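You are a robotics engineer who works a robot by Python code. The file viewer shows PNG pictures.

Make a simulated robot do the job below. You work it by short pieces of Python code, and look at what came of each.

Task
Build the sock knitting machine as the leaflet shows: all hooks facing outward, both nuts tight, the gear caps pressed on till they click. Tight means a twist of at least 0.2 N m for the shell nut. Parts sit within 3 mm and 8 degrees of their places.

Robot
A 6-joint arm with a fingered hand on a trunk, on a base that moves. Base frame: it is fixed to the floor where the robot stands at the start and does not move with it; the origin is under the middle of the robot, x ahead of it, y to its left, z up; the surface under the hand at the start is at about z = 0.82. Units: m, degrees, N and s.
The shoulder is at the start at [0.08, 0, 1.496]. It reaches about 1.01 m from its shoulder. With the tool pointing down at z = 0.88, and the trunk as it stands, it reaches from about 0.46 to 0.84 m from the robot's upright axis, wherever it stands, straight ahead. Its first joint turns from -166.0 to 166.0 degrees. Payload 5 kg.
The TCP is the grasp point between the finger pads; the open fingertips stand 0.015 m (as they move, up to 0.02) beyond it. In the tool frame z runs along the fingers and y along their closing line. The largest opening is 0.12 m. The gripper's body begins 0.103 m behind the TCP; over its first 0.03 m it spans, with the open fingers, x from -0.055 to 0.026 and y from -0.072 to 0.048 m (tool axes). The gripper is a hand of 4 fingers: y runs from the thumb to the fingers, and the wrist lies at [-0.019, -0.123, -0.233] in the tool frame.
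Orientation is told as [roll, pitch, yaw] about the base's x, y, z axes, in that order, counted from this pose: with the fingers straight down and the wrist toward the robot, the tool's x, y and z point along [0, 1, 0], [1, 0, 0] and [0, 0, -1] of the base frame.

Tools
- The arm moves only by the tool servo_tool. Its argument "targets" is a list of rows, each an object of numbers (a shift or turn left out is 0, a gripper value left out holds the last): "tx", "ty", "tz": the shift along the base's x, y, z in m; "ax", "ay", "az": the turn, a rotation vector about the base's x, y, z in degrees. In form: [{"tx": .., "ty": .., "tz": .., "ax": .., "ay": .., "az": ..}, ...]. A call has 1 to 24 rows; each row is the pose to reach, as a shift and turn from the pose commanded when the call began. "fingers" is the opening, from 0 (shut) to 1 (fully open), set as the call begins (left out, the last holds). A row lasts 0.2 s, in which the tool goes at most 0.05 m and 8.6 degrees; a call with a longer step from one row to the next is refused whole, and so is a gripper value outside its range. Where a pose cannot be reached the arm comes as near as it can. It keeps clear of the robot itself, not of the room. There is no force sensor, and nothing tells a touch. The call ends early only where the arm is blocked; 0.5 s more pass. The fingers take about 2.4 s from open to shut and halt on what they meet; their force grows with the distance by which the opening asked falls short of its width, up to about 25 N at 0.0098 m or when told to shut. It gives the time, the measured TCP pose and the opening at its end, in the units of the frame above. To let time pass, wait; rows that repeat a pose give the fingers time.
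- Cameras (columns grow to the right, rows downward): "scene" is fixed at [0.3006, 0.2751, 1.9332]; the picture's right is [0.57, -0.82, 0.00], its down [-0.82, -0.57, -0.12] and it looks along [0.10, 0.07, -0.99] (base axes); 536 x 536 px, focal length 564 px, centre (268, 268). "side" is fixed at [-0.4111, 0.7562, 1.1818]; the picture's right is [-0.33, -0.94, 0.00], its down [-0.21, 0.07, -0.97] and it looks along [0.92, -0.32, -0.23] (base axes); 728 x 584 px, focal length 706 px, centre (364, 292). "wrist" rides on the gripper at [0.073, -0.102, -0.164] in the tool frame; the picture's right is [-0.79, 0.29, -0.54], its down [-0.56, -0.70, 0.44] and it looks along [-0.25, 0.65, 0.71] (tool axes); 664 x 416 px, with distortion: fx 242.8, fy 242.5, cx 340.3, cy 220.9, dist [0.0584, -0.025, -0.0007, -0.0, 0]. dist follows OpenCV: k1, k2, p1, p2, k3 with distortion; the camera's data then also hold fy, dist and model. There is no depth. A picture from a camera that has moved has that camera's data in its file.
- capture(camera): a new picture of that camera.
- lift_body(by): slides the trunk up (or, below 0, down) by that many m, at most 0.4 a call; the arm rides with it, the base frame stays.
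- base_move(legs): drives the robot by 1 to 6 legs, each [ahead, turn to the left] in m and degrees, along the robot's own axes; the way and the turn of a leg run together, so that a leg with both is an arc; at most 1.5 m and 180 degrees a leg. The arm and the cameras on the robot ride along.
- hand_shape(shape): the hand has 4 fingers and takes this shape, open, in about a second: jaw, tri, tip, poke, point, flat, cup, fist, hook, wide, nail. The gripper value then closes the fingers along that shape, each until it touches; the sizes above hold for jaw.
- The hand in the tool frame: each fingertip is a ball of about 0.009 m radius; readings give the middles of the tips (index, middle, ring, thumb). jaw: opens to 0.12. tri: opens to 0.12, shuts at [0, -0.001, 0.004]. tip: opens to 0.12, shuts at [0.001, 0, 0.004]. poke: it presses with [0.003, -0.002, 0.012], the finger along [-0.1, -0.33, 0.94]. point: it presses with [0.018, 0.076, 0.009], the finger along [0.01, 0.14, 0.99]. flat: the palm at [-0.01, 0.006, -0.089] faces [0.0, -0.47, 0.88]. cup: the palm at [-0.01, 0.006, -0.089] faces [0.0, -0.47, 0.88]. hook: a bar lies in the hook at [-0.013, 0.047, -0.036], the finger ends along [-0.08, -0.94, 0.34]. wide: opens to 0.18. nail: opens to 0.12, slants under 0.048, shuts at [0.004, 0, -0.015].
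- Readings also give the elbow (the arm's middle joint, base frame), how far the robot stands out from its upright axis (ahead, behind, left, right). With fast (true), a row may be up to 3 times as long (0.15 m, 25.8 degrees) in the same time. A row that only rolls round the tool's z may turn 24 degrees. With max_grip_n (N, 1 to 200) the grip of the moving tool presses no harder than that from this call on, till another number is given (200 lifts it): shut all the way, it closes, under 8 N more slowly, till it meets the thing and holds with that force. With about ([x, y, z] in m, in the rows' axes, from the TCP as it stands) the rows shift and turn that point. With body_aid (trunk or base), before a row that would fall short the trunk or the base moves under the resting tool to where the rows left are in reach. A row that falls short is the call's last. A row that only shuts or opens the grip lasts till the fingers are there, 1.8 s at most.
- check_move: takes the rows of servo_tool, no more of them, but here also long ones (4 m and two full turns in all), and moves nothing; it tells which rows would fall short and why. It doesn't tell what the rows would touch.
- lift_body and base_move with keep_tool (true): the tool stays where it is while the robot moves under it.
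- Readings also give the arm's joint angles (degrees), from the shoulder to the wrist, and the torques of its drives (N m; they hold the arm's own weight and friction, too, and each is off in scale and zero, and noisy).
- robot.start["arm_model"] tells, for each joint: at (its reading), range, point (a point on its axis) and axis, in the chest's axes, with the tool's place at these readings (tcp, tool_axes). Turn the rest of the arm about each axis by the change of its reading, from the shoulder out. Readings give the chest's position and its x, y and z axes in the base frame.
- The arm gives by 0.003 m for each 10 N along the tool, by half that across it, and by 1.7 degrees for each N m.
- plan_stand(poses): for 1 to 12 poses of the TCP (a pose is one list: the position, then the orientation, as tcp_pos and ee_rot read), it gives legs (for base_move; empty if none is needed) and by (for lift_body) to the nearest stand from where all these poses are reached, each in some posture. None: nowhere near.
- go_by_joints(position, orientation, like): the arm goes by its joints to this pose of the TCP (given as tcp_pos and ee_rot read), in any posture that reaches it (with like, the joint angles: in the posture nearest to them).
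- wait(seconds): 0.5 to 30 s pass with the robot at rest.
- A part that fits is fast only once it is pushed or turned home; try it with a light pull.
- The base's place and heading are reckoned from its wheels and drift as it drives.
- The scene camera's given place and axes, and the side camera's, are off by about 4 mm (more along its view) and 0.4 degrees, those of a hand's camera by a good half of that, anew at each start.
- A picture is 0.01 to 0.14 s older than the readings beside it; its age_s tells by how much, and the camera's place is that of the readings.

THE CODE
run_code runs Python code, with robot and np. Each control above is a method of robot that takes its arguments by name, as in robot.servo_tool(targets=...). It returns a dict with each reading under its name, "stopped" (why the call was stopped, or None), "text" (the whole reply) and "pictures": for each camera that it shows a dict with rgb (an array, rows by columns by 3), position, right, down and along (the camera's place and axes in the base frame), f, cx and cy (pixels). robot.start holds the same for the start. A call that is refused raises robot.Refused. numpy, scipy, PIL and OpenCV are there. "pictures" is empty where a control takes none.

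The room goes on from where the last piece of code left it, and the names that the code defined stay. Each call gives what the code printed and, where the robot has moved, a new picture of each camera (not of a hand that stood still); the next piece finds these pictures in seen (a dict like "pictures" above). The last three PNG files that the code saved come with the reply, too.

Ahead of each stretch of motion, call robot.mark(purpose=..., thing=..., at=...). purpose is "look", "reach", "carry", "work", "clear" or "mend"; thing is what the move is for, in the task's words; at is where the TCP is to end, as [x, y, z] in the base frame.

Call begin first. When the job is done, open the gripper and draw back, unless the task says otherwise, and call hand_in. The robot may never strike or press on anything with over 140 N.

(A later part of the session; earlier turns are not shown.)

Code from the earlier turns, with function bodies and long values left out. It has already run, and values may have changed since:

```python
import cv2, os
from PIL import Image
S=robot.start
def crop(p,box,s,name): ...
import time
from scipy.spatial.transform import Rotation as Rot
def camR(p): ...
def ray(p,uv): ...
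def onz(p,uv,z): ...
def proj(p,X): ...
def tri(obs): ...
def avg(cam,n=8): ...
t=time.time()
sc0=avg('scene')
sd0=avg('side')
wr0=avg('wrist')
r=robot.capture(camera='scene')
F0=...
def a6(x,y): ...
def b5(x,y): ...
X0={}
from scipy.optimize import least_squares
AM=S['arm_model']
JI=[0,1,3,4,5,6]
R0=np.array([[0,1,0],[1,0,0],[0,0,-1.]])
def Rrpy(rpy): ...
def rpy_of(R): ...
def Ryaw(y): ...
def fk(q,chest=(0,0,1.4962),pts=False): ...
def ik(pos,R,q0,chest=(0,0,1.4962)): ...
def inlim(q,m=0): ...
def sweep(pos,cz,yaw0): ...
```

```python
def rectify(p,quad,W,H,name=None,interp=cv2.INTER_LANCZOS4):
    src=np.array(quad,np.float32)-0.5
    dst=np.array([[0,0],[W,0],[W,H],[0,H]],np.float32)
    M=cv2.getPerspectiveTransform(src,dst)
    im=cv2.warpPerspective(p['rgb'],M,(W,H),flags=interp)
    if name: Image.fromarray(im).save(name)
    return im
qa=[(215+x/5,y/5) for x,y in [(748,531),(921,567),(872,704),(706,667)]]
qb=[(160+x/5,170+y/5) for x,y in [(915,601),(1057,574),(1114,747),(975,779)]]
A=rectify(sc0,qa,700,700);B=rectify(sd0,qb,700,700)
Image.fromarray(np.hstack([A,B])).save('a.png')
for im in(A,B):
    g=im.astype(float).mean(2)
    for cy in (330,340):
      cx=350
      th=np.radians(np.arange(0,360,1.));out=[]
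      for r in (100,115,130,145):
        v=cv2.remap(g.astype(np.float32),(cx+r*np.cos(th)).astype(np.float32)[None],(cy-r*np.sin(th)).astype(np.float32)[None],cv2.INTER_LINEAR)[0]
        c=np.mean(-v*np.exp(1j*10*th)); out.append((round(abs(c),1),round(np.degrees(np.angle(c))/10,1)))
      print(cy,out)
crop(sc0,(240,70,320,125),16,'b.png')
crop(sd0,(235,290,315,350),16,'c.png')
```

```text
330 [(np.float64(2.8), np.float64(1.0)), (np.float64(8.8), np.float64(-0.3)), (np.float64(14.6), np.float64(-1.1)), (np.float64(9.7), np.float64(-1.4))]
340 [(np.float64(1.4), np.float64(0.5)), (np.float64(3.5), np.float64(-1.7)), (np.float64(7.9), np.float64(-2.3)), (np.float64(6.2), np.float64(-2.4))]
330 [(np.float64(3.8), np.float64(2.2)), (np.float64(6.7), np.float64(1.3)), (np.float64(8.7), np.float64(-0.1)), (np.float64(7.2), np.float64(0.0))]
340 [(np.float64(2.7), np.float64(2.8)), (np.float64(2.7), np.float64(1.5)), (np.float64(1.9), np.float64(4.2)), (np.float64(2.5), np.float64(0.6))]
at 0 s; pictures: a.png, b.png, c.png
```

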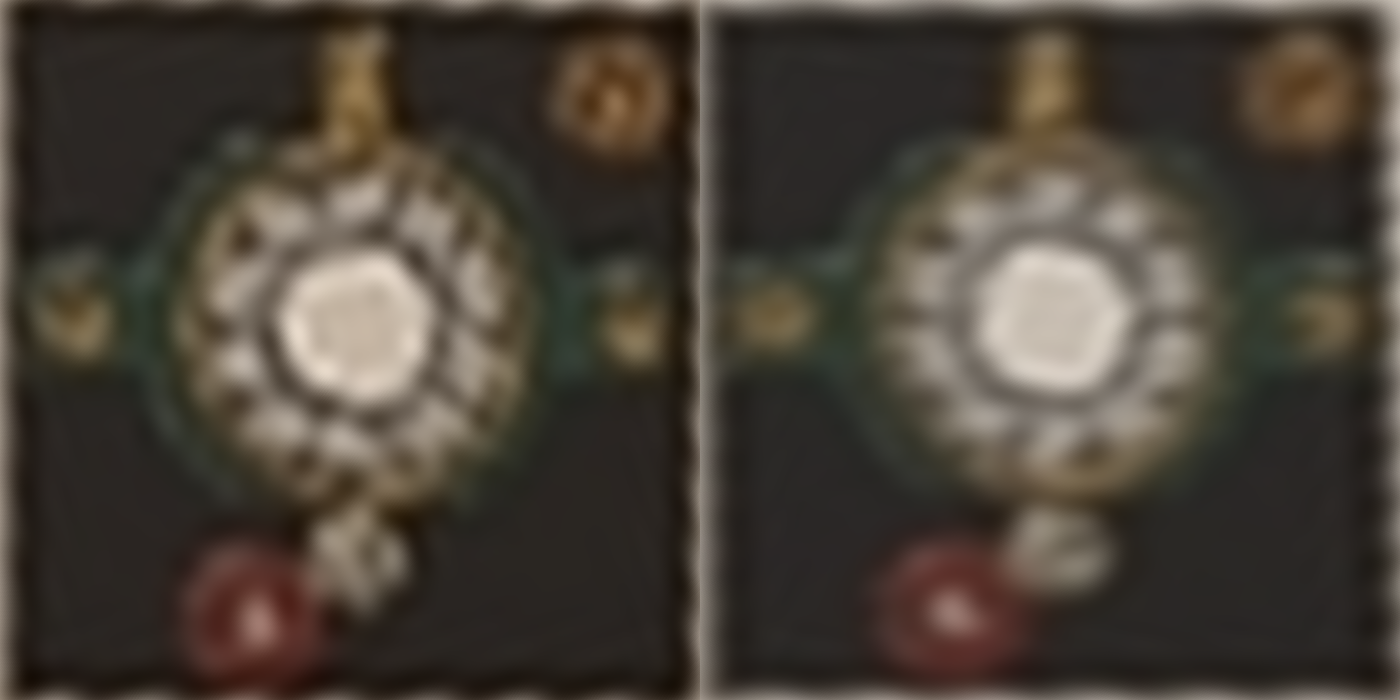

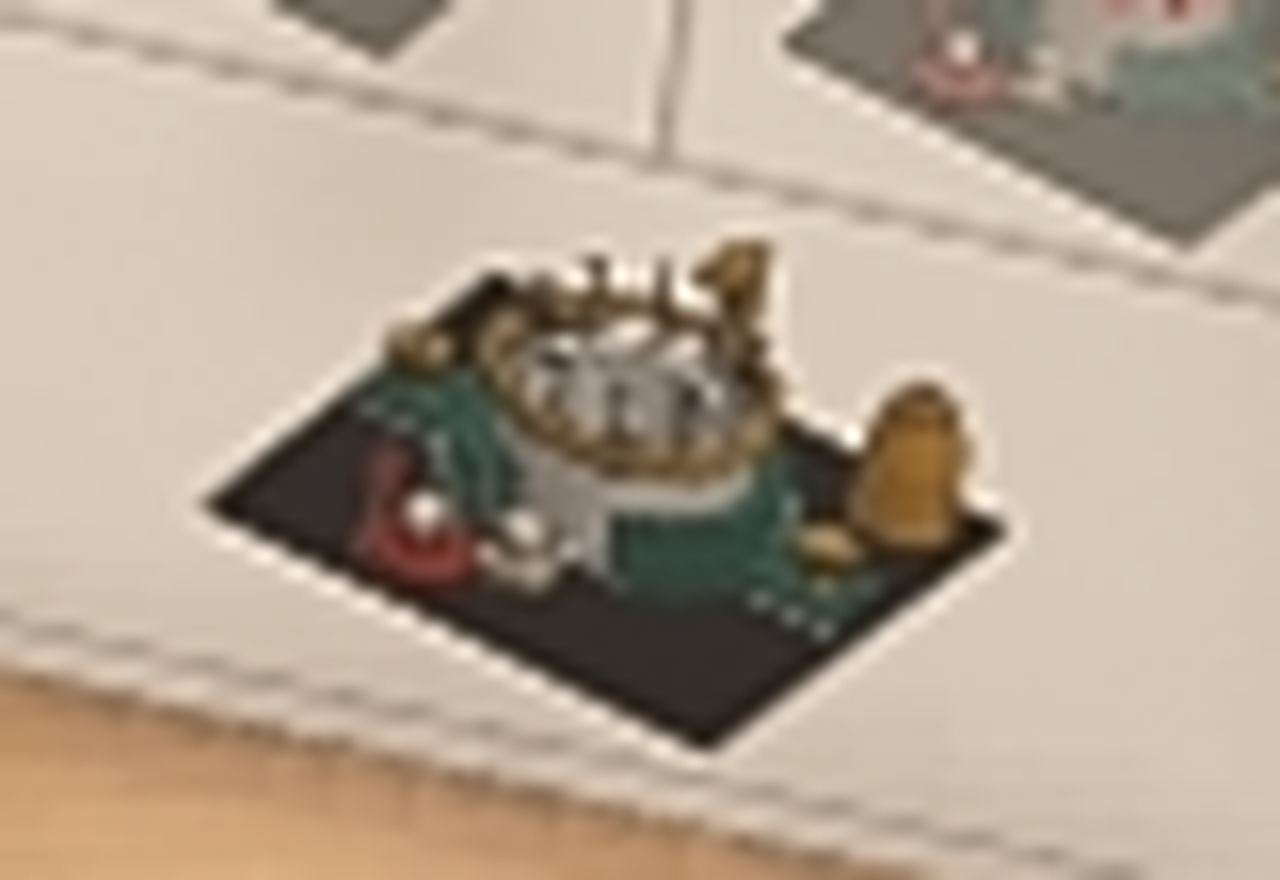

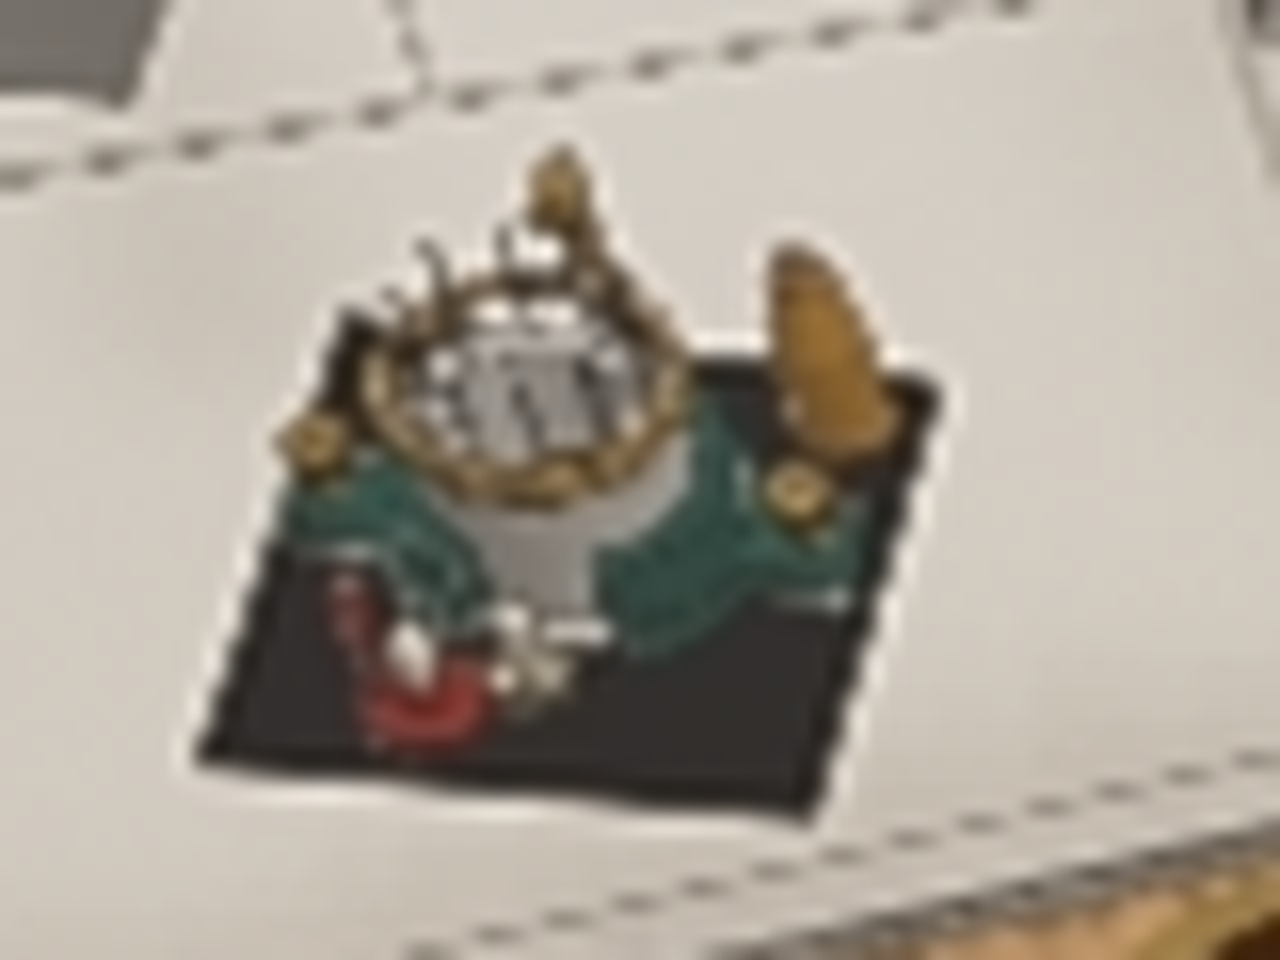

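```python
from scipy.spatial.transform import Slerp
CMD=dict(p=np.array(S['tcp_pos'],float),R=Rrpy(S['ee_rot']))
LAST=dict(r=S)
def toR(o):
    if np.ndim(o)==0: return Ryaw(float(o))
    o=np.array(o,float)
    return Rrpy(o) if o.ndim==1 else o
def path(wps,v=0.045,w=8.0,rad=0.03,acc=0.018,vend=None):
    """wps: list of (pos, orient[, speed per row]); returns dense list of (p,R), one per row, corners rounded"""
    Ps=[CMD['p']]+[np.array(x[0],float) for x in wps]
    Rs=[CMD['R']]
    for x in wps: Rs.append(Rs[-1] if x[1] is None else toR(x[1]))
    Vs=[x[2] if len(x)>2 else v for x in wps]
    n=len(wps); sl=Slerp(np.arange(n+1),Rot.from_matrix(np.array(Rs)))
    L=[np.linalg.norm(Ps[i+1]-Ps[i]) for i in range(n)]
    u=np.linspace(0,n,n*400+1)
    lin=lambda s: np.stack([np.interp(s,np.arange(n+1),np.array(Ps)[:,k]) for k in range(3)],-1)
    X=lin(u)
    for i in range(1,n):
        if L[i-1]<1e-6 or L[i]<1e-6: continue
        r=min(rad,L[i-1]*.45,L[i]*.45); a=i-r/L[i-1]; b=i+r/L[i]
        m=(u>=a)&(u<=b); t=np.where(u[m]<i,.5*(u[m]-a)/(i-a),.5+.5*(u[m]-i)/(b-i))[:,None]
        X[m]=(1-t)**2*lin(a)+2*t*(1-t)*Ps[i]+t*t*lin(b)
    Q=sl(u); ds=np.linalg.norm(np.diff(X,axis=0),axis=1); da=np.degrees((Q[1:]*Q[:-1].inv()).magnitude())
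    de=np.maximum(np.maximum(ds,da*0.045/8.0),1e-9)
    vv=np.array(Vs)[np.minimum(u[:-1].astype(int),n-1)]
    vm=de/np.maximum(np.maximum(ds/vv,da/w),1e-12); vm=np.minimum(vm,0.046)
    f=vm.copy(); f[0]=min(f[0],0.006); f[-1]=min(f[-1],0.003)
    for i in range(1,len(f)): f[i]=min(f[i],np.sqrt(f[i-1]**2+2*acc*de[i]))
    for i in range(len(f)-2,-1,-1): f[i]=min(f[i],np.sqrt(f[i+1]**2+2*acc*de[i]))
    T=np.r_[0,np.cumsum(de/f)]; N=max(1,int(np.ceil(T[-1]-1e-6))); uu=np.interp(np.arange(1,N+1)*T[-1]/N,T,u)
    XX=np.stack([np.interp(uu,u,X[:,k]) for k in range(3)],-1)
    return list(zip(XX,sl(np.clip(uu,0,n)).as_matrix()))
def rows_of(pl):
    out=[]
    for p,R in pl:
        d=p-CMD['p']; a=Rot.from_matrix(R@CMD['R'].T).as_rotvec(degrees=True)
        out.append(dict(tx=float(d[0]),ty=float(d[1]),tz=float(d[2]),ax=float(a[0]),ay=float(a[1]),az=float(a[2])))
    return out
def show(r):
    e=np.array(r['tcp_pos'])-CMD['p']; ea=Rot.from_matrix(Rrpy(r['ee_rot'])@CMD['R'].T).as_rotvec(degrees=True)
    print('t',r['time_s'],'tcp',r['tcp_pos'],r['ee_rot'],'err mm',np.round(e*1000,1),'deg',np.round(ea,2),'w',r['grip_width'],'stop',r['stopped'])
    print('   q',r['joint angles'],'tq',r['joint torques'],'chest',r['chest position'])
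def run(pl,quiet=False,**kw):
    for i in range(0,len(pl),24):
        c=pl[i:i+24]
        r=robot.servo_tool(targets=rows_of(c),**kw); LAST['r']=r
        CMD['p']=np.array(c[-1][0]);CMD['R']=np.array(c[-1][1]); kw.pop('fingers',None)
        if r['stopped']:
            print('STOPPED',r['text']); CMD['p']=np.array(r['tcp_pos']);CMD['R']=Rrpy(r['ee_rot']); raise RuntimeError('stopped')
    if not quiet: show(r)
    return r
def go(wps,v=0.045,w=8.0,rad=0.03,acc=0.018,**kw): return run(path(wps,v,w,rad,acc),**kw)
def grip(f,n=1,**kw): return run([(CMD['p'],CMD['R'])]*n,fingers=f,**kw)
def chk(wps):
    pl=path(wps); k=np.unique(np.linspace(0,len(pl)-1,min(24,len(pl))).round().astype(int))
    print(len(pl),'rows;',robot.check_move(targets=rows_of([pl[i] for i in k]))['text'])
def mark(p,t,at): robot.mark(purpose=p,thing=t,at=[float(x) for x in at])
sl=[(592,546),(683,563),(746,630),(759,720),(716,801),(634,839),(542,821),(479,752),(465,660),(509,581)]
pts=np.array([onz(sc0,a6(*s),0.8957) for s in sl]);c=pts.mean(0)
an=np.degrees(np.arctan2(pts[:,1]-c[1],pts[:,0]-c[0]));print(c,np.linalg.norm(pts-c,axis=1),an%36)
chk([((0.547,0.124,0.99),-50),((0.547,0.124,0.885),-50)])
```

```text
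[0.545  0.1204 0.8957] [0.0454 0.046  0.0459 0.0457 0.0458 0.0459 0.0462 0.0457 0.0462 0.0461] [4.9864 4.6556 5.0668 5.3605 4.8364 5.2042 5.0601 5.1351 4.7454 4.8794]
13 rows; every row is in reach
fingertips at the last pose, as now bent (base frame): [[0.597, 0.077, 0.881], [0.581, 0.062, 0.88], [0.564, 0.048, 0.885], [0.503, 0.177, 0.884]]
at 0 s; pictures: scene, wrist, side
```

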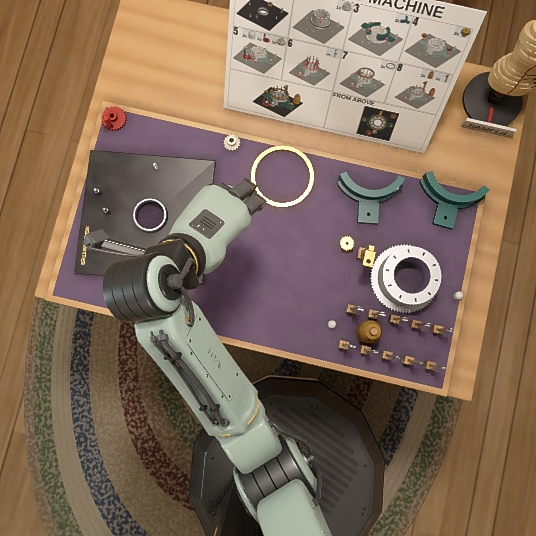

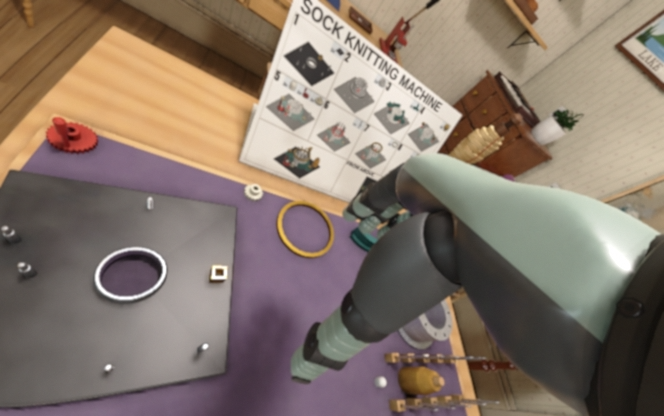

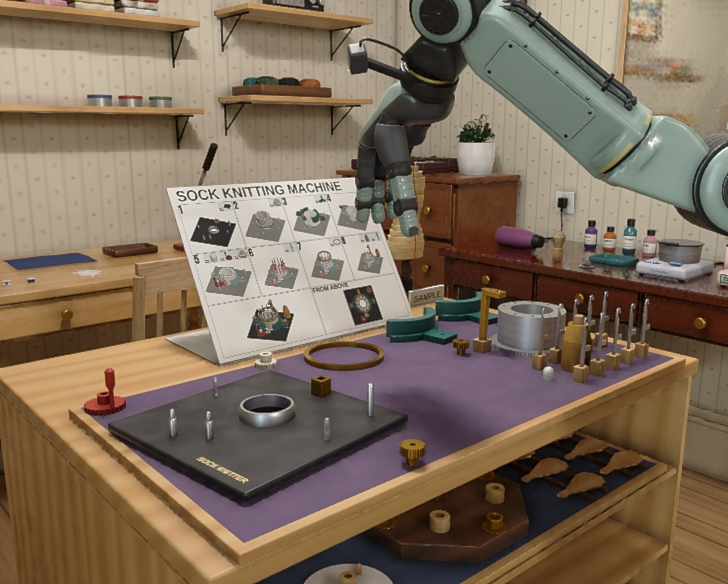

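```python
PICS={'s0':dict(scene=sc0,side=sd0,wrist=wr0,r=S)}
def snap(name,n=6,cams=('wrist','side','scene')):
    d={c:avg(c,n if c=='wrist' else 2) for c in cams}; d['r']=LAST['r']; d['cmd']=(CMD['p'].copy(),CMD['R'].copy()); PICS[name]=d; return d
mark('reach','cylinder',(0.547,0.123,0.885))
r=robot.hand_shape(shape='tri');print(r['text'])
r=go([((0.547,0.123,0.985),-35)])
print(r['text'])
d=snap('cyl_hover')
crop(d['wrist'],(0,0,664,416),2.2,'a.png')
print({k:v for k,v in d['wrist'].items() if k not in('rgb','f32')})
```

```text
time_s: 0.9
tcp_pos: [0.3918, 0.4411, 1.0709]
ee_rot: [0.0, 0.0, 0.0]
grip_width: 0.1185
shape: tri
fingertips: [[0.0114, 0.0679, 0.0038], [-0.0105, 0.0698, 0.0046], [-0.0334, -0.008, -0.0632], [0.0006, -0.0693, 0.0022]]
joint angles: [-65.8, 19.3, 0.0, 108.9, -35.2, -107.5, 48.7]
joint torques: [-0.23, 18.24, 0.98, 9.14, -0.97, 0.86, 0.13]
elbow: [0.1487, 0.1536, 1.1259]
trunk travel left (down, up): [-0.775, 0.065]
robot x, y, heading: [0.0029, -0.0032, 0.1]
stands out: [0.484, 0.296, 0.532, 0.338]
chest position: [0.0001, 0.0004, 1.4962]
chest axes: [[1.0, 0.0, 0.0], [0.0, 1.0, -0.0001], [0.0, 0.0001, 1.0]]
t 3.6 tcp [0.548, 0.1223, 0.986] [-0.2, 0.1, -35.0] err mm [ 1.  -0.7  1. ] deg [-0.11  0.2   0.  ] w 0.1185 stop None
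   q [-26.5, 5.8, 0.0, 112.0, -32.2, -96.9, 51.4] tq [-0.73, 13.07, 0.98, 9.43, -1.05, 0.86, 0.22] chest [-0.0, 0.0003, 1.4962]
time_s: 3.6
tcp_pos: [0.548, 0.1223, 0.986]
ee_rot: [-0.2, 0.1, -35.0]
grip_width: 0.1185
shape: tri
fingertips: [[0.0114, 0.0679, 0.0038], [-0.0105, 0.0698, 0.0046], [-0.0326, -0.0094, -0.0647], [0.0006, -0.0693, 0.0022]]
joint angles: [-26.5, 5.8, 0.0, 112.0, -32.2, -96.9, 51.4]
joint torques: [-0.73, 13.07, 0.98, 9.43, -1.05, 0.86, 0.22]
elbow: [0.155, 0.0384, 1.0956]
joints allow a turn about the tool's z of: [30.0, -140.0]
trunk travel left (down, up): [-0.775, 0.065]
robot x, y, heading: [0.0029, -0.0032, 0.1]
stands out: [0.624, 0.296, 0.338, 0.338]
chest position: [-0.0, 0.0003, 1.4962]
chest axes: [[1.0, 0.0, 0.0001], [0.0, 1.0, -0.0001], [-0.0001, 0.0001, 1.0]]
{'position': array([0.5077, 0.2409, 1.1501]), 'right': array([-0.2173, -0.8116,  0.5423]), 'down': array([-0.8958, -0.055 , -0.4411]), 'along': array([ 0.3878, -0.5816, -0.7151]), 'f': 242.8, 'cx': 340.3, 'cy': 220.9, 'fy': 242.5, 'dist': array([ 0.0584, -0.025 , -0.0007, -0.    ,  0.    ]), 'model': 'radial', 'age_s': 0.033, 'sd': np.float32(4.0194535)}
at 4 s; pictures: scene, wrist, side, a.png
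```

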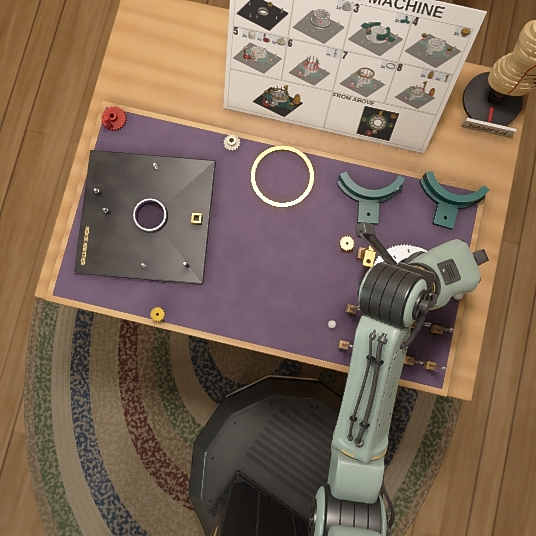

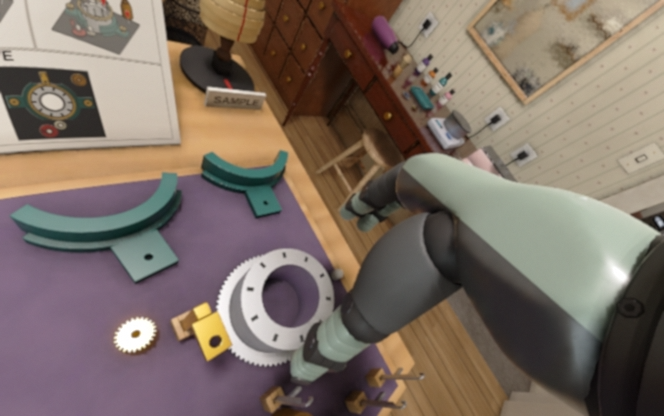

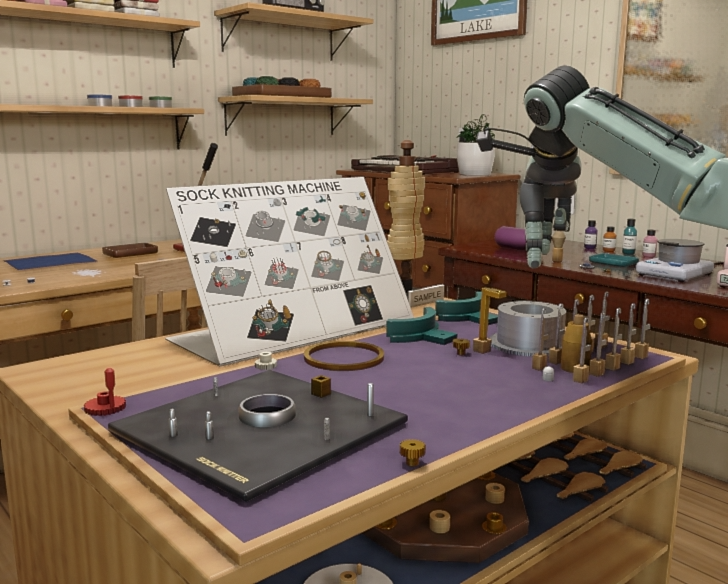

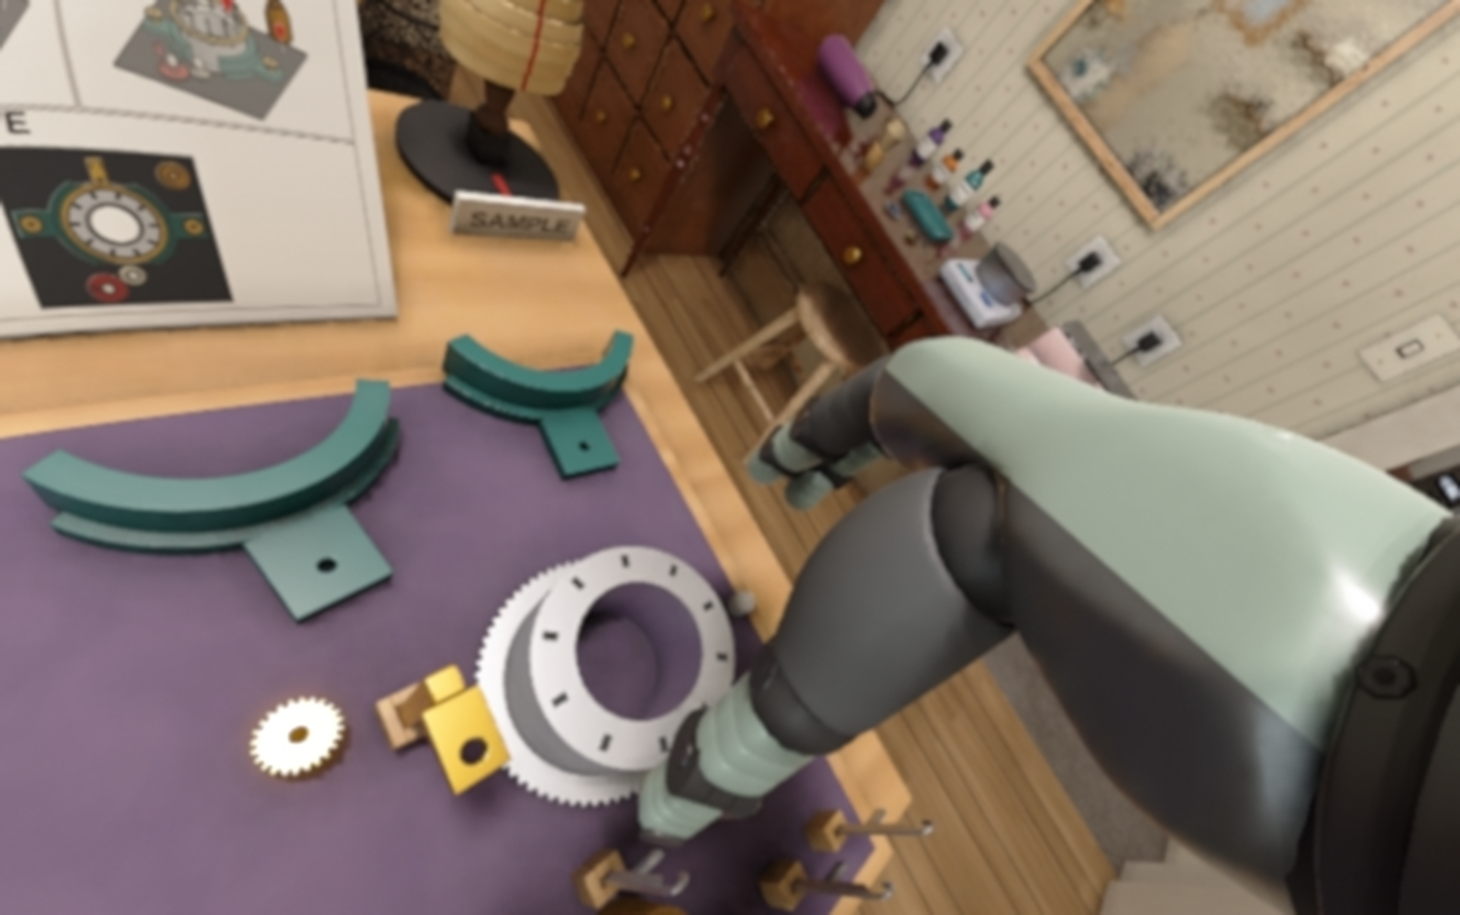

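```python
from scipy.ndimage import map_coordinates, spline_filter
def samp(p,uv):
    if 'sp' not in p:
        f=p['f32'] if 'f32' in p else p['rgb'].astype(np.float32)
        p['sp']=[spline_filter(f[...,k],3,output=np.float32) for k in range(3)]
    c=[uv[...,1]-.5,uv[...,0]-.5]
    return np.stack([map_coordinates(s,c,order=3,prefilter=False,mode='nearest') for s in p['sp']],-1)
def edges(p,uv,nrm,half=2.5,pol=0,minG=6,wts=None):
    s=np.arange(-half-.5,half+.51,.125)
    v=samp(p,uv[:,None,:]+s[None,:,None]*nrm[:,None,:])
    g=(v[:,8:]-v[:,:-8]); sm=s[4:-4]
    if wts is not None: G=(g@np.array(wts,float))*(pol or 1)
    elif pol: G=g.mean(2)*pol
    else: G=np.linalg.norm(g,axis=2)/np.sqrt(3)
    k=G.argmax(1); ok=(k>0)&(k<len(sm)-1)&(G.max(1)>minG); k=np.clip(k,1,len(sm)-2); i=np.arange(len(k))
    a,b,c=G[i,k-1],G[i,k],G[i,k+1]; off=sm[k]+.125*.5*(a-c)/np.minimum(a-2*b+c,-1e-9)
    H,W=p['rgb'].shape[:2]; ok&=(uv[:,0]>3)&(uv[:,0]<W-3)&(uv[:,1]>3)&(uv[:,1]<H-3)
    return uv+off[:,None]*nrm,ok
def blob(p,uv,r=3.0,dark=True,it=4):
    uv=np.array(uv,float); g=np.arange(-r,r+.01,.25); D=np.stack(np.meshgrid(g,g),-1); rr=np.linalg.norm(D,axis=-1)
    for _ in range(it):
        v=samp(p,uv+D).mean(-1)*(-1 if dark else 1); m=rr<=r
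        lo=np.median(v[(rr>r-.6)&m]); hi=v[m].max(); w=np.clip(v-(lo+.35*(hi-lo)),0,None)*m
        uv=uv+(w[...,None]*D).sum((0,1))/w.sum()
    return uv
def view(p,box,s,name=None,curves=(),pts=(),grid=0,gam=1):
    x0,y0,x1,y1=[int(round(b)) for b in box]
    im=Image.fromarray(p['rgb']).crop((x0,y0,x1,y1)); im=np.array(im.resize((int(im.width*s),int(im.height*s)),Image.BICUBIC))
    if gam!=1: im=(255*(im/255.)**gam).astype(np.uint8)
    im=np.ascontiguousarray(im)
    T=lambda uv:((np.asarray(uv)-[x0,y0])*s-.5)
    cols=[(255,0,0),(0,255,0),(0,255,255),(255,255,0),(255,0,255)]
    for i,c in enumerate(curves):
        c=np.asarray(c); uv=proj(p,c) if c.shape[-1]==3 else c
        cv2.polylines(im,[np.round(T(uv)*16).astype(np.int32)],False,cols[i%5],1,cv2.LINE_AA,4)
    for c in pts:
        c=np.asarray(c); uv=proj(p,c) if c.shape[-1]==3 else c
        for q in np.atleast_2d(T(uv)): cv2.circle(im,tuple(int(x) for x in np.round(q*16)),24,(255,0,0),-1,cv2.LINE_AA,4)
    if grid:
        for x in range(-(-x0//grid)*grid,x1,grid):
            cv2.line(im,(int((x-x0)*s),0),(int((x-x0)*s),8),(255,255,0),1);cv2.putText(im,str(x),(int((x-x0)*s)-12,22),0,.4,(255,255,0),1)
        for y in range(-(-y0//grid)*grid,y1,grid):
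            cv2.line(im,(0,int((y-y0)*s)),(8,int((y-y0)*s)),(255,255,0),1);cv2.putText(im,str(y),(10,int((y-y0)*s)+4),0,.4,(255,255,0),1)
    if name: Image.fromarray(im).save(name)
    return im
def viewat(p,X,rad,size=700,name=None,**k):
    c=proj(p,X); dist=np.linalg.norm(np.array(X)-p['position']); h=int(np.ceil(rad/dist*p['f']))
    c=np.round(c); return view(p,(c[0]-h,c[1]-h,c[0]+h,c[1]+h),size/(2*h),name,**k)
def tile(ims,name,cols=None):
    cols=cols or len(ims); h=max(i.shape[0] for i in ims); w=max(i.shape[1] for i in ims); rows=-(-len(ims)//cols)
    o=np.zeros((h*rows,w*cols,3),np.uint8)
    for k,i in enumerate(ims): o[(k//cols)*h:(k//cols)*h+i.shape[0],(k%cols)*w:(k%cols)*w+i.shape[1]]=i
    Image.fromarray(o).save(name)
def circ(c,r,a0=0,a1=360,n=60):
    t=np.radians(np.linspace(a0,a1,n)); return np.array(c)+r*np.stack([np.cos(t),np.sin(t),0*t],-1)
w1=PICS['cyl_hover']['wrist'];sc1=PICS['cyl_hover']['scene'];sd1=PICS['cyl_hover']['side']
view(w1,(0,0,180,150),8,'a.png')
view(w1,(200,230,440,416),6,'b.png',grid=20)
view(sc1,(65,100,245,330),6,'c.png',grid=10)
```

```text
at 4 s; pictures: a.png, b.png, c.png
```

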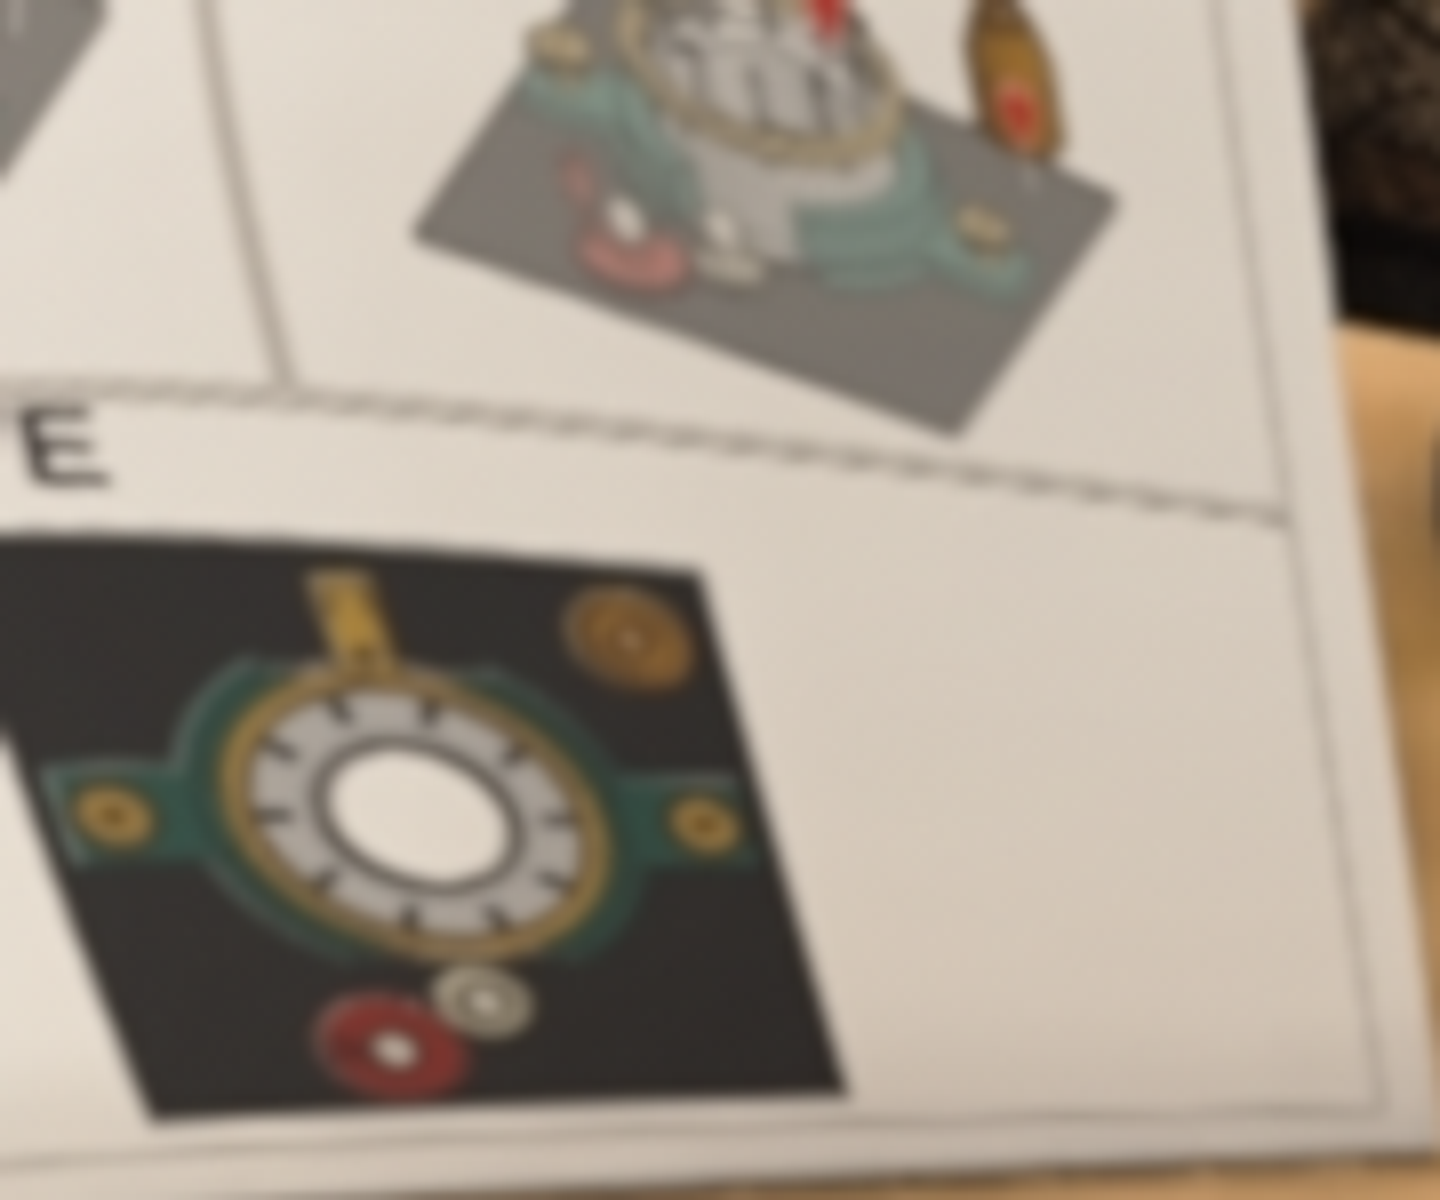

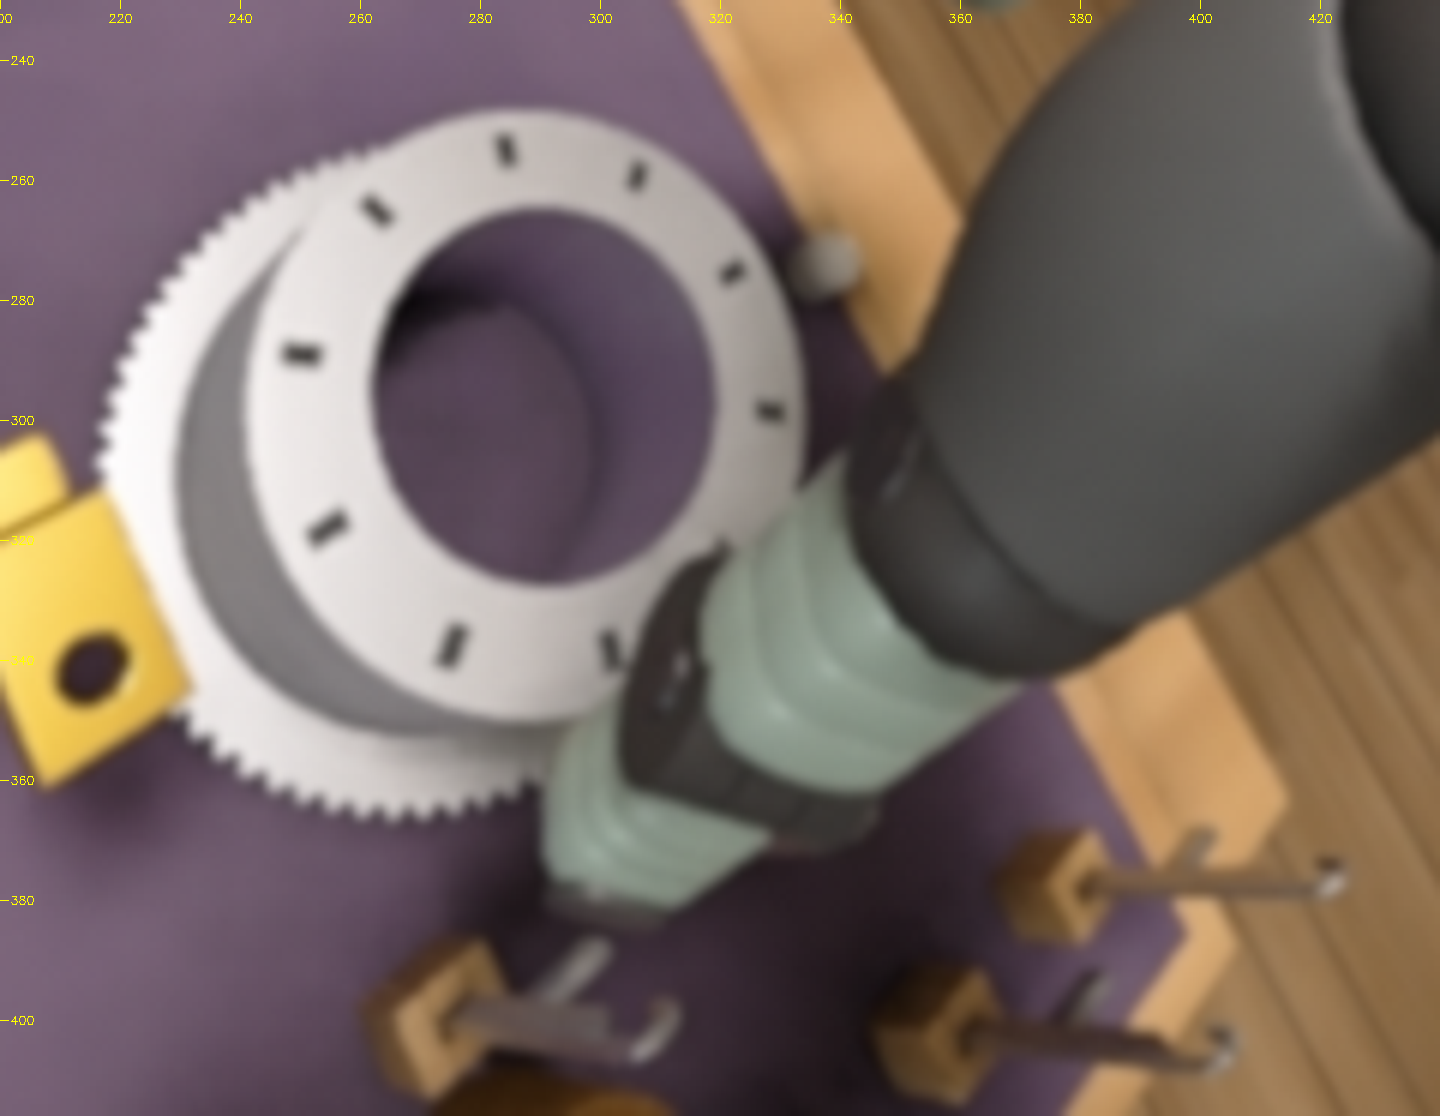

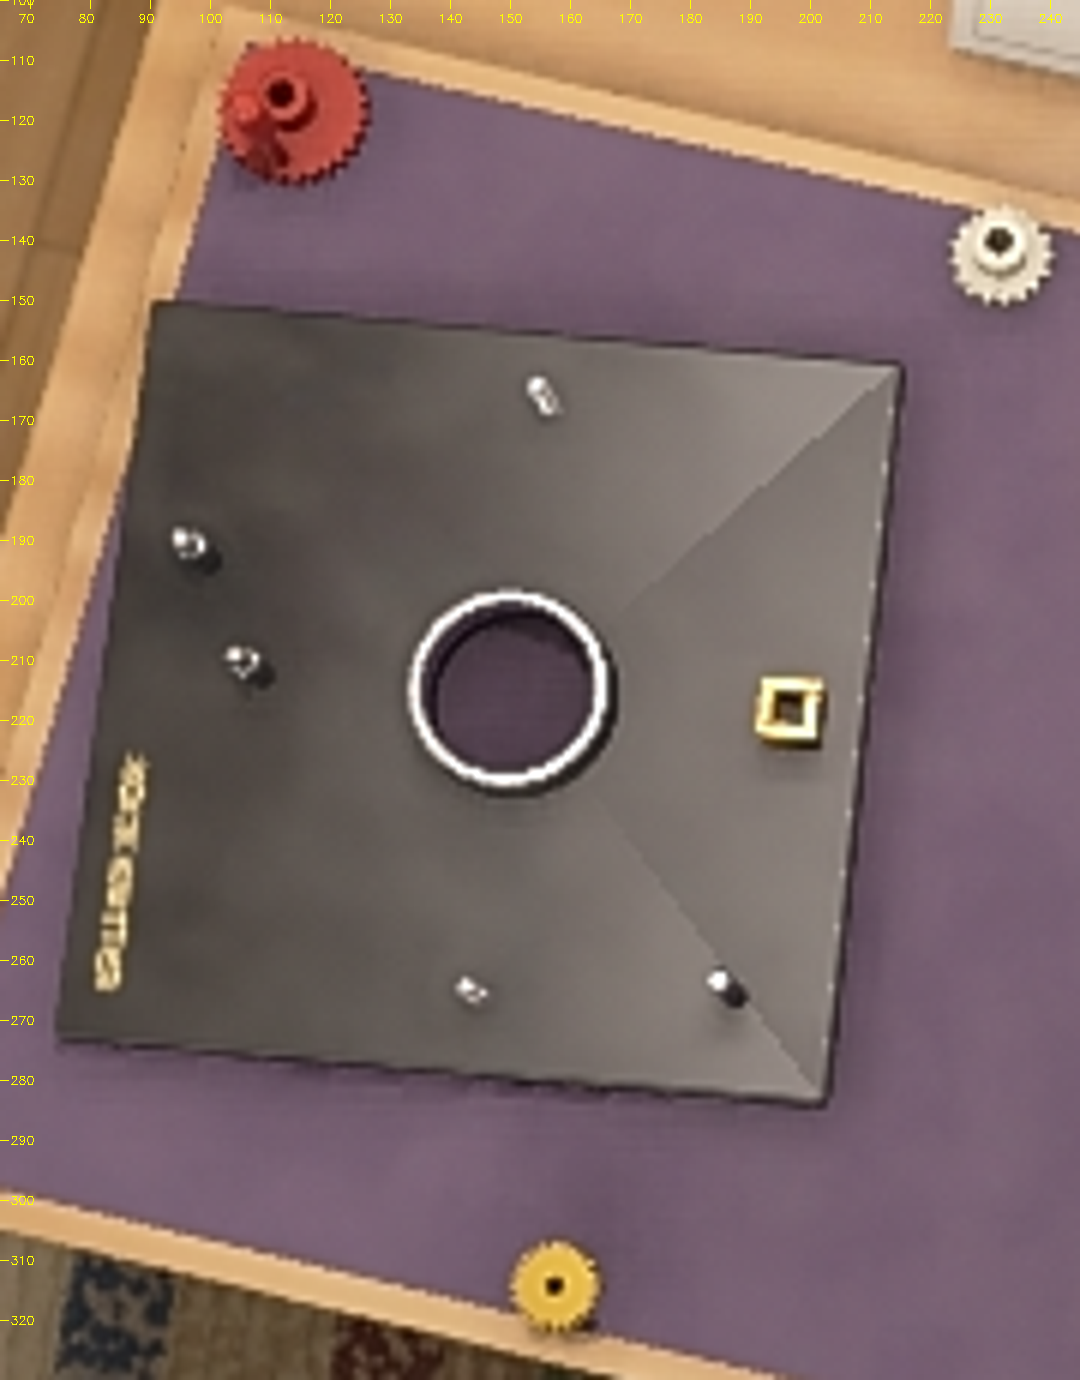

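```python
PAR={};PRI={};OBS={}
def par(n,v,sig=None):
    PAR[n]=np.array(v,float).ravel().copy()
    PRI[n]=(PAR[n].copy(),np.broadcast_to(np.array(1e3 if sig is None else sig,float),PAR[n].shape).copy())
dg=np.pi/180
par('c_scene',np.zeros(6),[.004,.004,.007]+[.4*dg]*3);par('c_side',np.zeros(6),[.004,.004,.007]+[.4*dg]*3);par('c_wrist',np.zeros(6),[.0022,.0022,.003]+[.25*dg]*3)
def cam(pn,cn,Q=None,own=True):
    Q=Q or PAR; p=PICS[pn][cn]; q=dict(p); R=camR(p); U,_,Vt=np.linalg.svd(R);R=U@Vt; o=np.array(p['position'],float)
    for k in ['c_'+cn]+(['w_'+pn] if cn=='wrist' and own and 'w_'+pn in Q else []):
        d=Q[k]; o=o+R.T@d[:3]; R=cv2.Rodrigues(d[3:])[0].T@R
    q['position']=o;q['right'],q['down'],q['along']=R
    return q
def prep(pn,cn):
    samp(PICS[pn][cn],np.zeros((1,2)))
    if cn=='wrist' and 'w_'+pn not in PAR: par('w_'+pn,np.zeros(6),[.0003]*3+[.05*dg]*3)
def ob_pt(key,pn,cn,fn,uv,sig=.3):
    prep(pn,cn); OBS[(key,pn,cn)]=dict(fn=fn,uv=np.array(uv,float).reshape(-1,2),sig=sig,n=None)
def ob_curve(key,pn,cn,fn,pol=0,sig=.3,keep=None,wts=None,minG=6):
    prep(pn,cn); OBS[(key,pn,cn)]=dict(fn=fn,pol=pol,sig=sig,keep=keep,curve=True,wts=wts,minG=minG)
def search(k,half):
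    o=OBS[k];c=cam(k[1],k[2]);X=o['fn'](PAR,c);uv=proj(c,X);t=np.gradient(uv,axis=0);n=np.stack([t[:,1],-t[:,0]],-1);n/=np.linalg.norm(n,axis=1)[:,None]
    if o['pol'] and o.get('closed',True):
        if np.mean(np.sum(n*(uv-uv.mean(0)),1))<0: n=-n
    m,ok=edges(c,uv,n,half,o['pol'],o['minG'],o['wts'])
    if o['keep'] is not None: ok&=o['keep'](uv)
    o.update(uv=m,n=n,ok=ok,w=1/np.sqrt(max(1,ok.sum()/12)))
def resid(k,Q,c=None):
    o=OBS[k];c=c or cam(k[1],k[2],Q);uv=proj(c,o['fn'](Q,c)).reshape(-1,2)
    if o['n'] is None: return (uv-o['uv']).ravel()
    return np.sum((uv-o['uv'])*o['n'],1)[o['ok']]
class Spy(dict):
    def __getitem__(s,k): s.used.add(k); return dict.__getitem__(s,k)
def solve(keys=None,free=None,halves=(2.5,1.5),verbose=True,fixed=()):
    keys=[k for k in OBS if keys is None or keys(k)]
    for half in halves:
        for k in keys:
            if OBS[k].get('curve') and half: search(k,half)
        dep={}
        for k in keys:
            s=Spy(PAR);s.used=set();resid(k,s);dep[k]=[n for n in s.used if (free is None or n in free) and n not in fixed]
        names=sorted({n for k in keys for n in dep[k]});ix={};N=0
        for n in names: ix[n]=N;N+=len(PAR[n])
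        for it in range(5):
            H=np.zeros((N,N));g=np.zeros(N)
            for n in names:
                i=np.arange(ix[n],ix[n]+len(PAR[n]));H[i,i]+=1/PRI[n][1]**2;g[i]+=(PAR[n]-PRI[n][0])/PRI[n][1]**2
            for k in keys:
                if not dep[k]: continue
                r=resid(k,PAR)
                if len(r)==0: continue
                o=OBS[k];J=[];I=[];c0=cam(k[1],k[2])
                for n in dep[k]:
                    for j in range(len(PAR[n])):
                        PAR[n][j]+=1e-6;J.append((resid(k,PAR,None if n[:2] in('c_','w_') else c0)-r)/1e-6);PAR[n][j]-=1e-6;I.append(ix[n]+j)
                J=np.array(J).T;w=o.get('w',1)**2/o['sig']**2/np.sqrt(1+(r/o['sig']/1.5)**2)**(1 if it<2 else 2)
                H[np.ix_(I,I)]+=J.T@(w[:,None]*J);g[I]+=J.T@(w*r)
            d=-np.linalg.solve(H,g)
            for n in names: PAR[n]+=d[ix[n]:ix[n]+len(PAR[n])]
    sd=np.sqrt(np.diag(np.linalg.inv(H)));SD={n:sd[ix[n]:ix[n]+len(PAR[n])] for n in names}
    if verbose:
        for n in names:
            if n[:2] in('c_','w_'): print(n,np.round(PAR[n][:3]*1e3,2),np.round(PAR[n][3:]/dg,3),'sd',np.round(SD[n][:3]*1e3,1),np.round(SD[n][3:]/dg,2))
            else: print(n,np.round(PAR[n],5),'sd',np.round(SD[n]*1e3,2))
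        print('rms',{' '.join(k):(round(float(np.sqrt(np.mean(resid(k,PAR)**2))),2),len(resid(k,PAR))) for k in keys if len(resid(k,PAR)) and (verbose>1 or np.sqrt(np.mean(resid(k,PAR)**2))>1.5*OBS[k]['sig'])})
    return SD
def P3(n): return lambda Q,c=None:Q[n][:3]
def C3(n,ri,a0=0,a1=354,N=60,dz=0): return lambda Q,c=None:circ(Q[n][:3]+[0,0,dz],Q[n][ri],a0,a1,N)
def slots(n,idx=range(10)):
    idx=np.array(list(idx))
    def f(Q,c=None):
        t=Q[n][3]+idx*36*dg; return Q[n][:3]+Q['cyldim'][0]*np.stack([np.cos(t),np.sin(t),0*t],-1)
    return f
def cylc(n,i,a0=0,a1=354,N=60): return lambda Q,c=None:circ(Q[n][:3],Q['cyldim'][i],a0,a1,N)
H1='cyl_hover'
# point features
par('cyl0',[0.547,0.123,0.8957,5*dg]);par('cyldim',[0.046,0.034,0.054])
uv=np.array([blob(sc0,a6(*s),2.5) for s in sl]);ks=np.round((an-5)/36).astype(int)%10
ob_pt('slots','s0','scene',slots('cyl0',ks),uv,.3)
ws=[(505,150),(637,176),(732,272),(770,411),(452,646),(327,528),(301,354),(376,211)]
uv=np.array([blob(w1,(200+x/6,230+y/6),4.5) for x,y in ws]);pp=np.array([onz(w1,u,0.8957) for u in uv]);aa=np.degrees(np.arctan2(pp[:,1]-.123,pp[:,0]-.547));print(aa)
ob_pt('slots',H1,'wrist',slots('cyl0',np.round((aa-5)/36).astype(int)),uv,.2)
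def feat(n,X,obs):
    if n not in PAR: par(n,X)
    for pn,cn,uv,r in obs:
        u=blob(PICS[pn][cn],uv,abs(r),r>0) if r else uv
        ob_pt(n,pn,cn,P3(n),u,.25 if r else .6)
feat('nutA',X0['nutA'],[('s0','scene',a6(222,499),3),('s0','side',b5(457,353),0),(H1,'wrist',(298/2.2,734/2.2),7)])
feat('nutB',(0.2217,0.4791,0.8577),[(H1,'scene',(157.4,314.3),3),('s0','side',(412.75,444.25),3.2)])
feat('masthole',X0['masthole'],[('s0','scene',a6(350,606),3.5),('s0','side',b5(645,107),0),(H1,'wrist',(215.3,341.3),9)])
feat('shA',X0['shellAhole'],[('s0','scene',a6(351,325),3.5),('s0','side',b5(362,321),3),(H1,'wrist',(326/2.2,564/2.2),7)])
feat('shB',(0.69,0.125,0.847),[('s0','scene',a6(813,345),3.5),(H1,'wrist',(584/2.2,446/2.2),4.5)])
feat('idler',X0['idler'],[('s0','scene',(231.6,140),3.2),('s0','side',(265.75,353.5),0),('s0','wrist',(255.5,188.25),3.2)])
feat('crank',X0['crank'],[('s0','scene',(112,115.4),3.2),('s0','side',(103.5,393.75),0),('s0','wrist',(71.25,130.25),0)])
feat('sock',X0['sock'],[(H1,'scene',(196.6,218.2),0),('s0','side',(321,378),0),('s0','wrist',(219.25,272.25),0)])
for n,u in dict(studF=None,postC=None,postI=None,studN=(142.8,264.7),pin=(184.8,263.3)).items():
    feat(n,X0[n],[(H1,'scene',u or F0[n][0],0),('s0','side',F0[n][1],0),('s0','wrist',F0[n][2],0)])
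for n,u in dict(c1=None,c2=None,c3=(202.8,284),c4=None).items():
    feat(n,X0[n],[(pn,cn,uv,0) for pn,cn,uv in [(H1,'scene',u or F0[n][0]),('s0','side',F0[n][1]),('s0','wrist',F0[n][2])] if uv is not None])
feat('leafR',(0.80,0.19,0.83),[('s0','scene',(215+1044/5,766/5),0),(H1,'wrist',(397/2.2,319/2.2),0)])
feat('leafL',(0.64,0.61,0.83),[('s0','scene',(60+818/5,90+88/5),0),('s0','wrist',(958/4,100+243/4),0),('s0','side',(70+598/4,330+139/4),0)])
SD=solve(halves=(0,0,0))
```

```text
[  4.8253 -28.5494 -62.8029 -98.9774 145.3754 107.8887  72.2939  38.1505]
c1 [0.4103 0.7782 0.8438] sd [2.51 2.99 3.14]
c2 [0.5345 0.5619 0.843 ] sd [2.66 2.44 3.27]
c3 [0.3204 0.4396 0.8431] sd [1.81 1.89 2.98]
c4 [0.1969 0.657  0.8438] sd [2.19 2.35 2.94]
c_scene [ 0.52 -0.34  0.42] [0.369 0.105 0.182] sd [3.2 3.  3.3] [0.18 0.16 0.15]
c_side [1.75 2.03 3.38] [-0.067  0.113 -0.075] sd [2.5 3.2 3.5] [0.2  0.15 0.24]
c_wrist [ 0.3  -0.84 -0.43] [ 0.084 -0.033 -0.075] sd [1.8 1.8 2.2] [0.16 0.16 0.17]
crank [0.4923 0.7833 0.8511] sd [2.68 3.09 3.24]
cyl0 [0.5525 0.121  0.8913 0.0827] sd [2.04 1.77 2.91 3.25]
cyldim [0.0461 0.034  0.054 ] sd [      0.24 1000000.   1000000.  ]
idler [0.5861 0.557  0.8514] sd [2.67 2.45 3.23]
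leafL [0.642  0.6179 0.8226] sd [3.2  2.79 3.58]
leafR [0.7953 0.2261 0.8182] sd [4.32 2.35 5.31]
masthole [0.5193 0.205  0.9343] sd [1.94 1.68 3.2 ]
nutA [0.5431 0.2532 0.8531] sd [2.14 1.79 3.38]
nutB [0.223  0.475  0.8538] sd [1.64 1.81 2.79]
pin [0.3314 0.4829 0.8847] sd [1.84 1.94 2.85]
postC [0.3502 0.7094 0.8762] sd [2.21 2.63 2.92]
postI [0.3294 0.6724 0.876 ] sd [2.1  2.47 2.87]
shA [0.6179 0.25   0.8421] sd [2.55 1.92 3.51]
shB [0.6982 0.1212 0.8417] sd [2.86 2.23 3.83]
sock [0.4164 0.5196 0.8666] sd [2.15 2.14 3.  ]
studF [0.4566 0.6477 0.8696] sd [2.43 2.55 3.07]
studN [0.2849 0.5505 0.8691] sd [1.83 2.06 2.83]
w_cyl_hover [0.01 0.02 0.01] [ 0.004  0.003 -0.011] sd [0.3 0.3 0.3] [0.05 0.05 0.05]
w_s0 [-0.01 -0.03 -0.01] [-0.001 -0.004  0.008] sd [0.3 0.3 0.3] [0.05 0.05 0.05]
rms {}
at 4 s; pictures: none, as the robot has not moved
```

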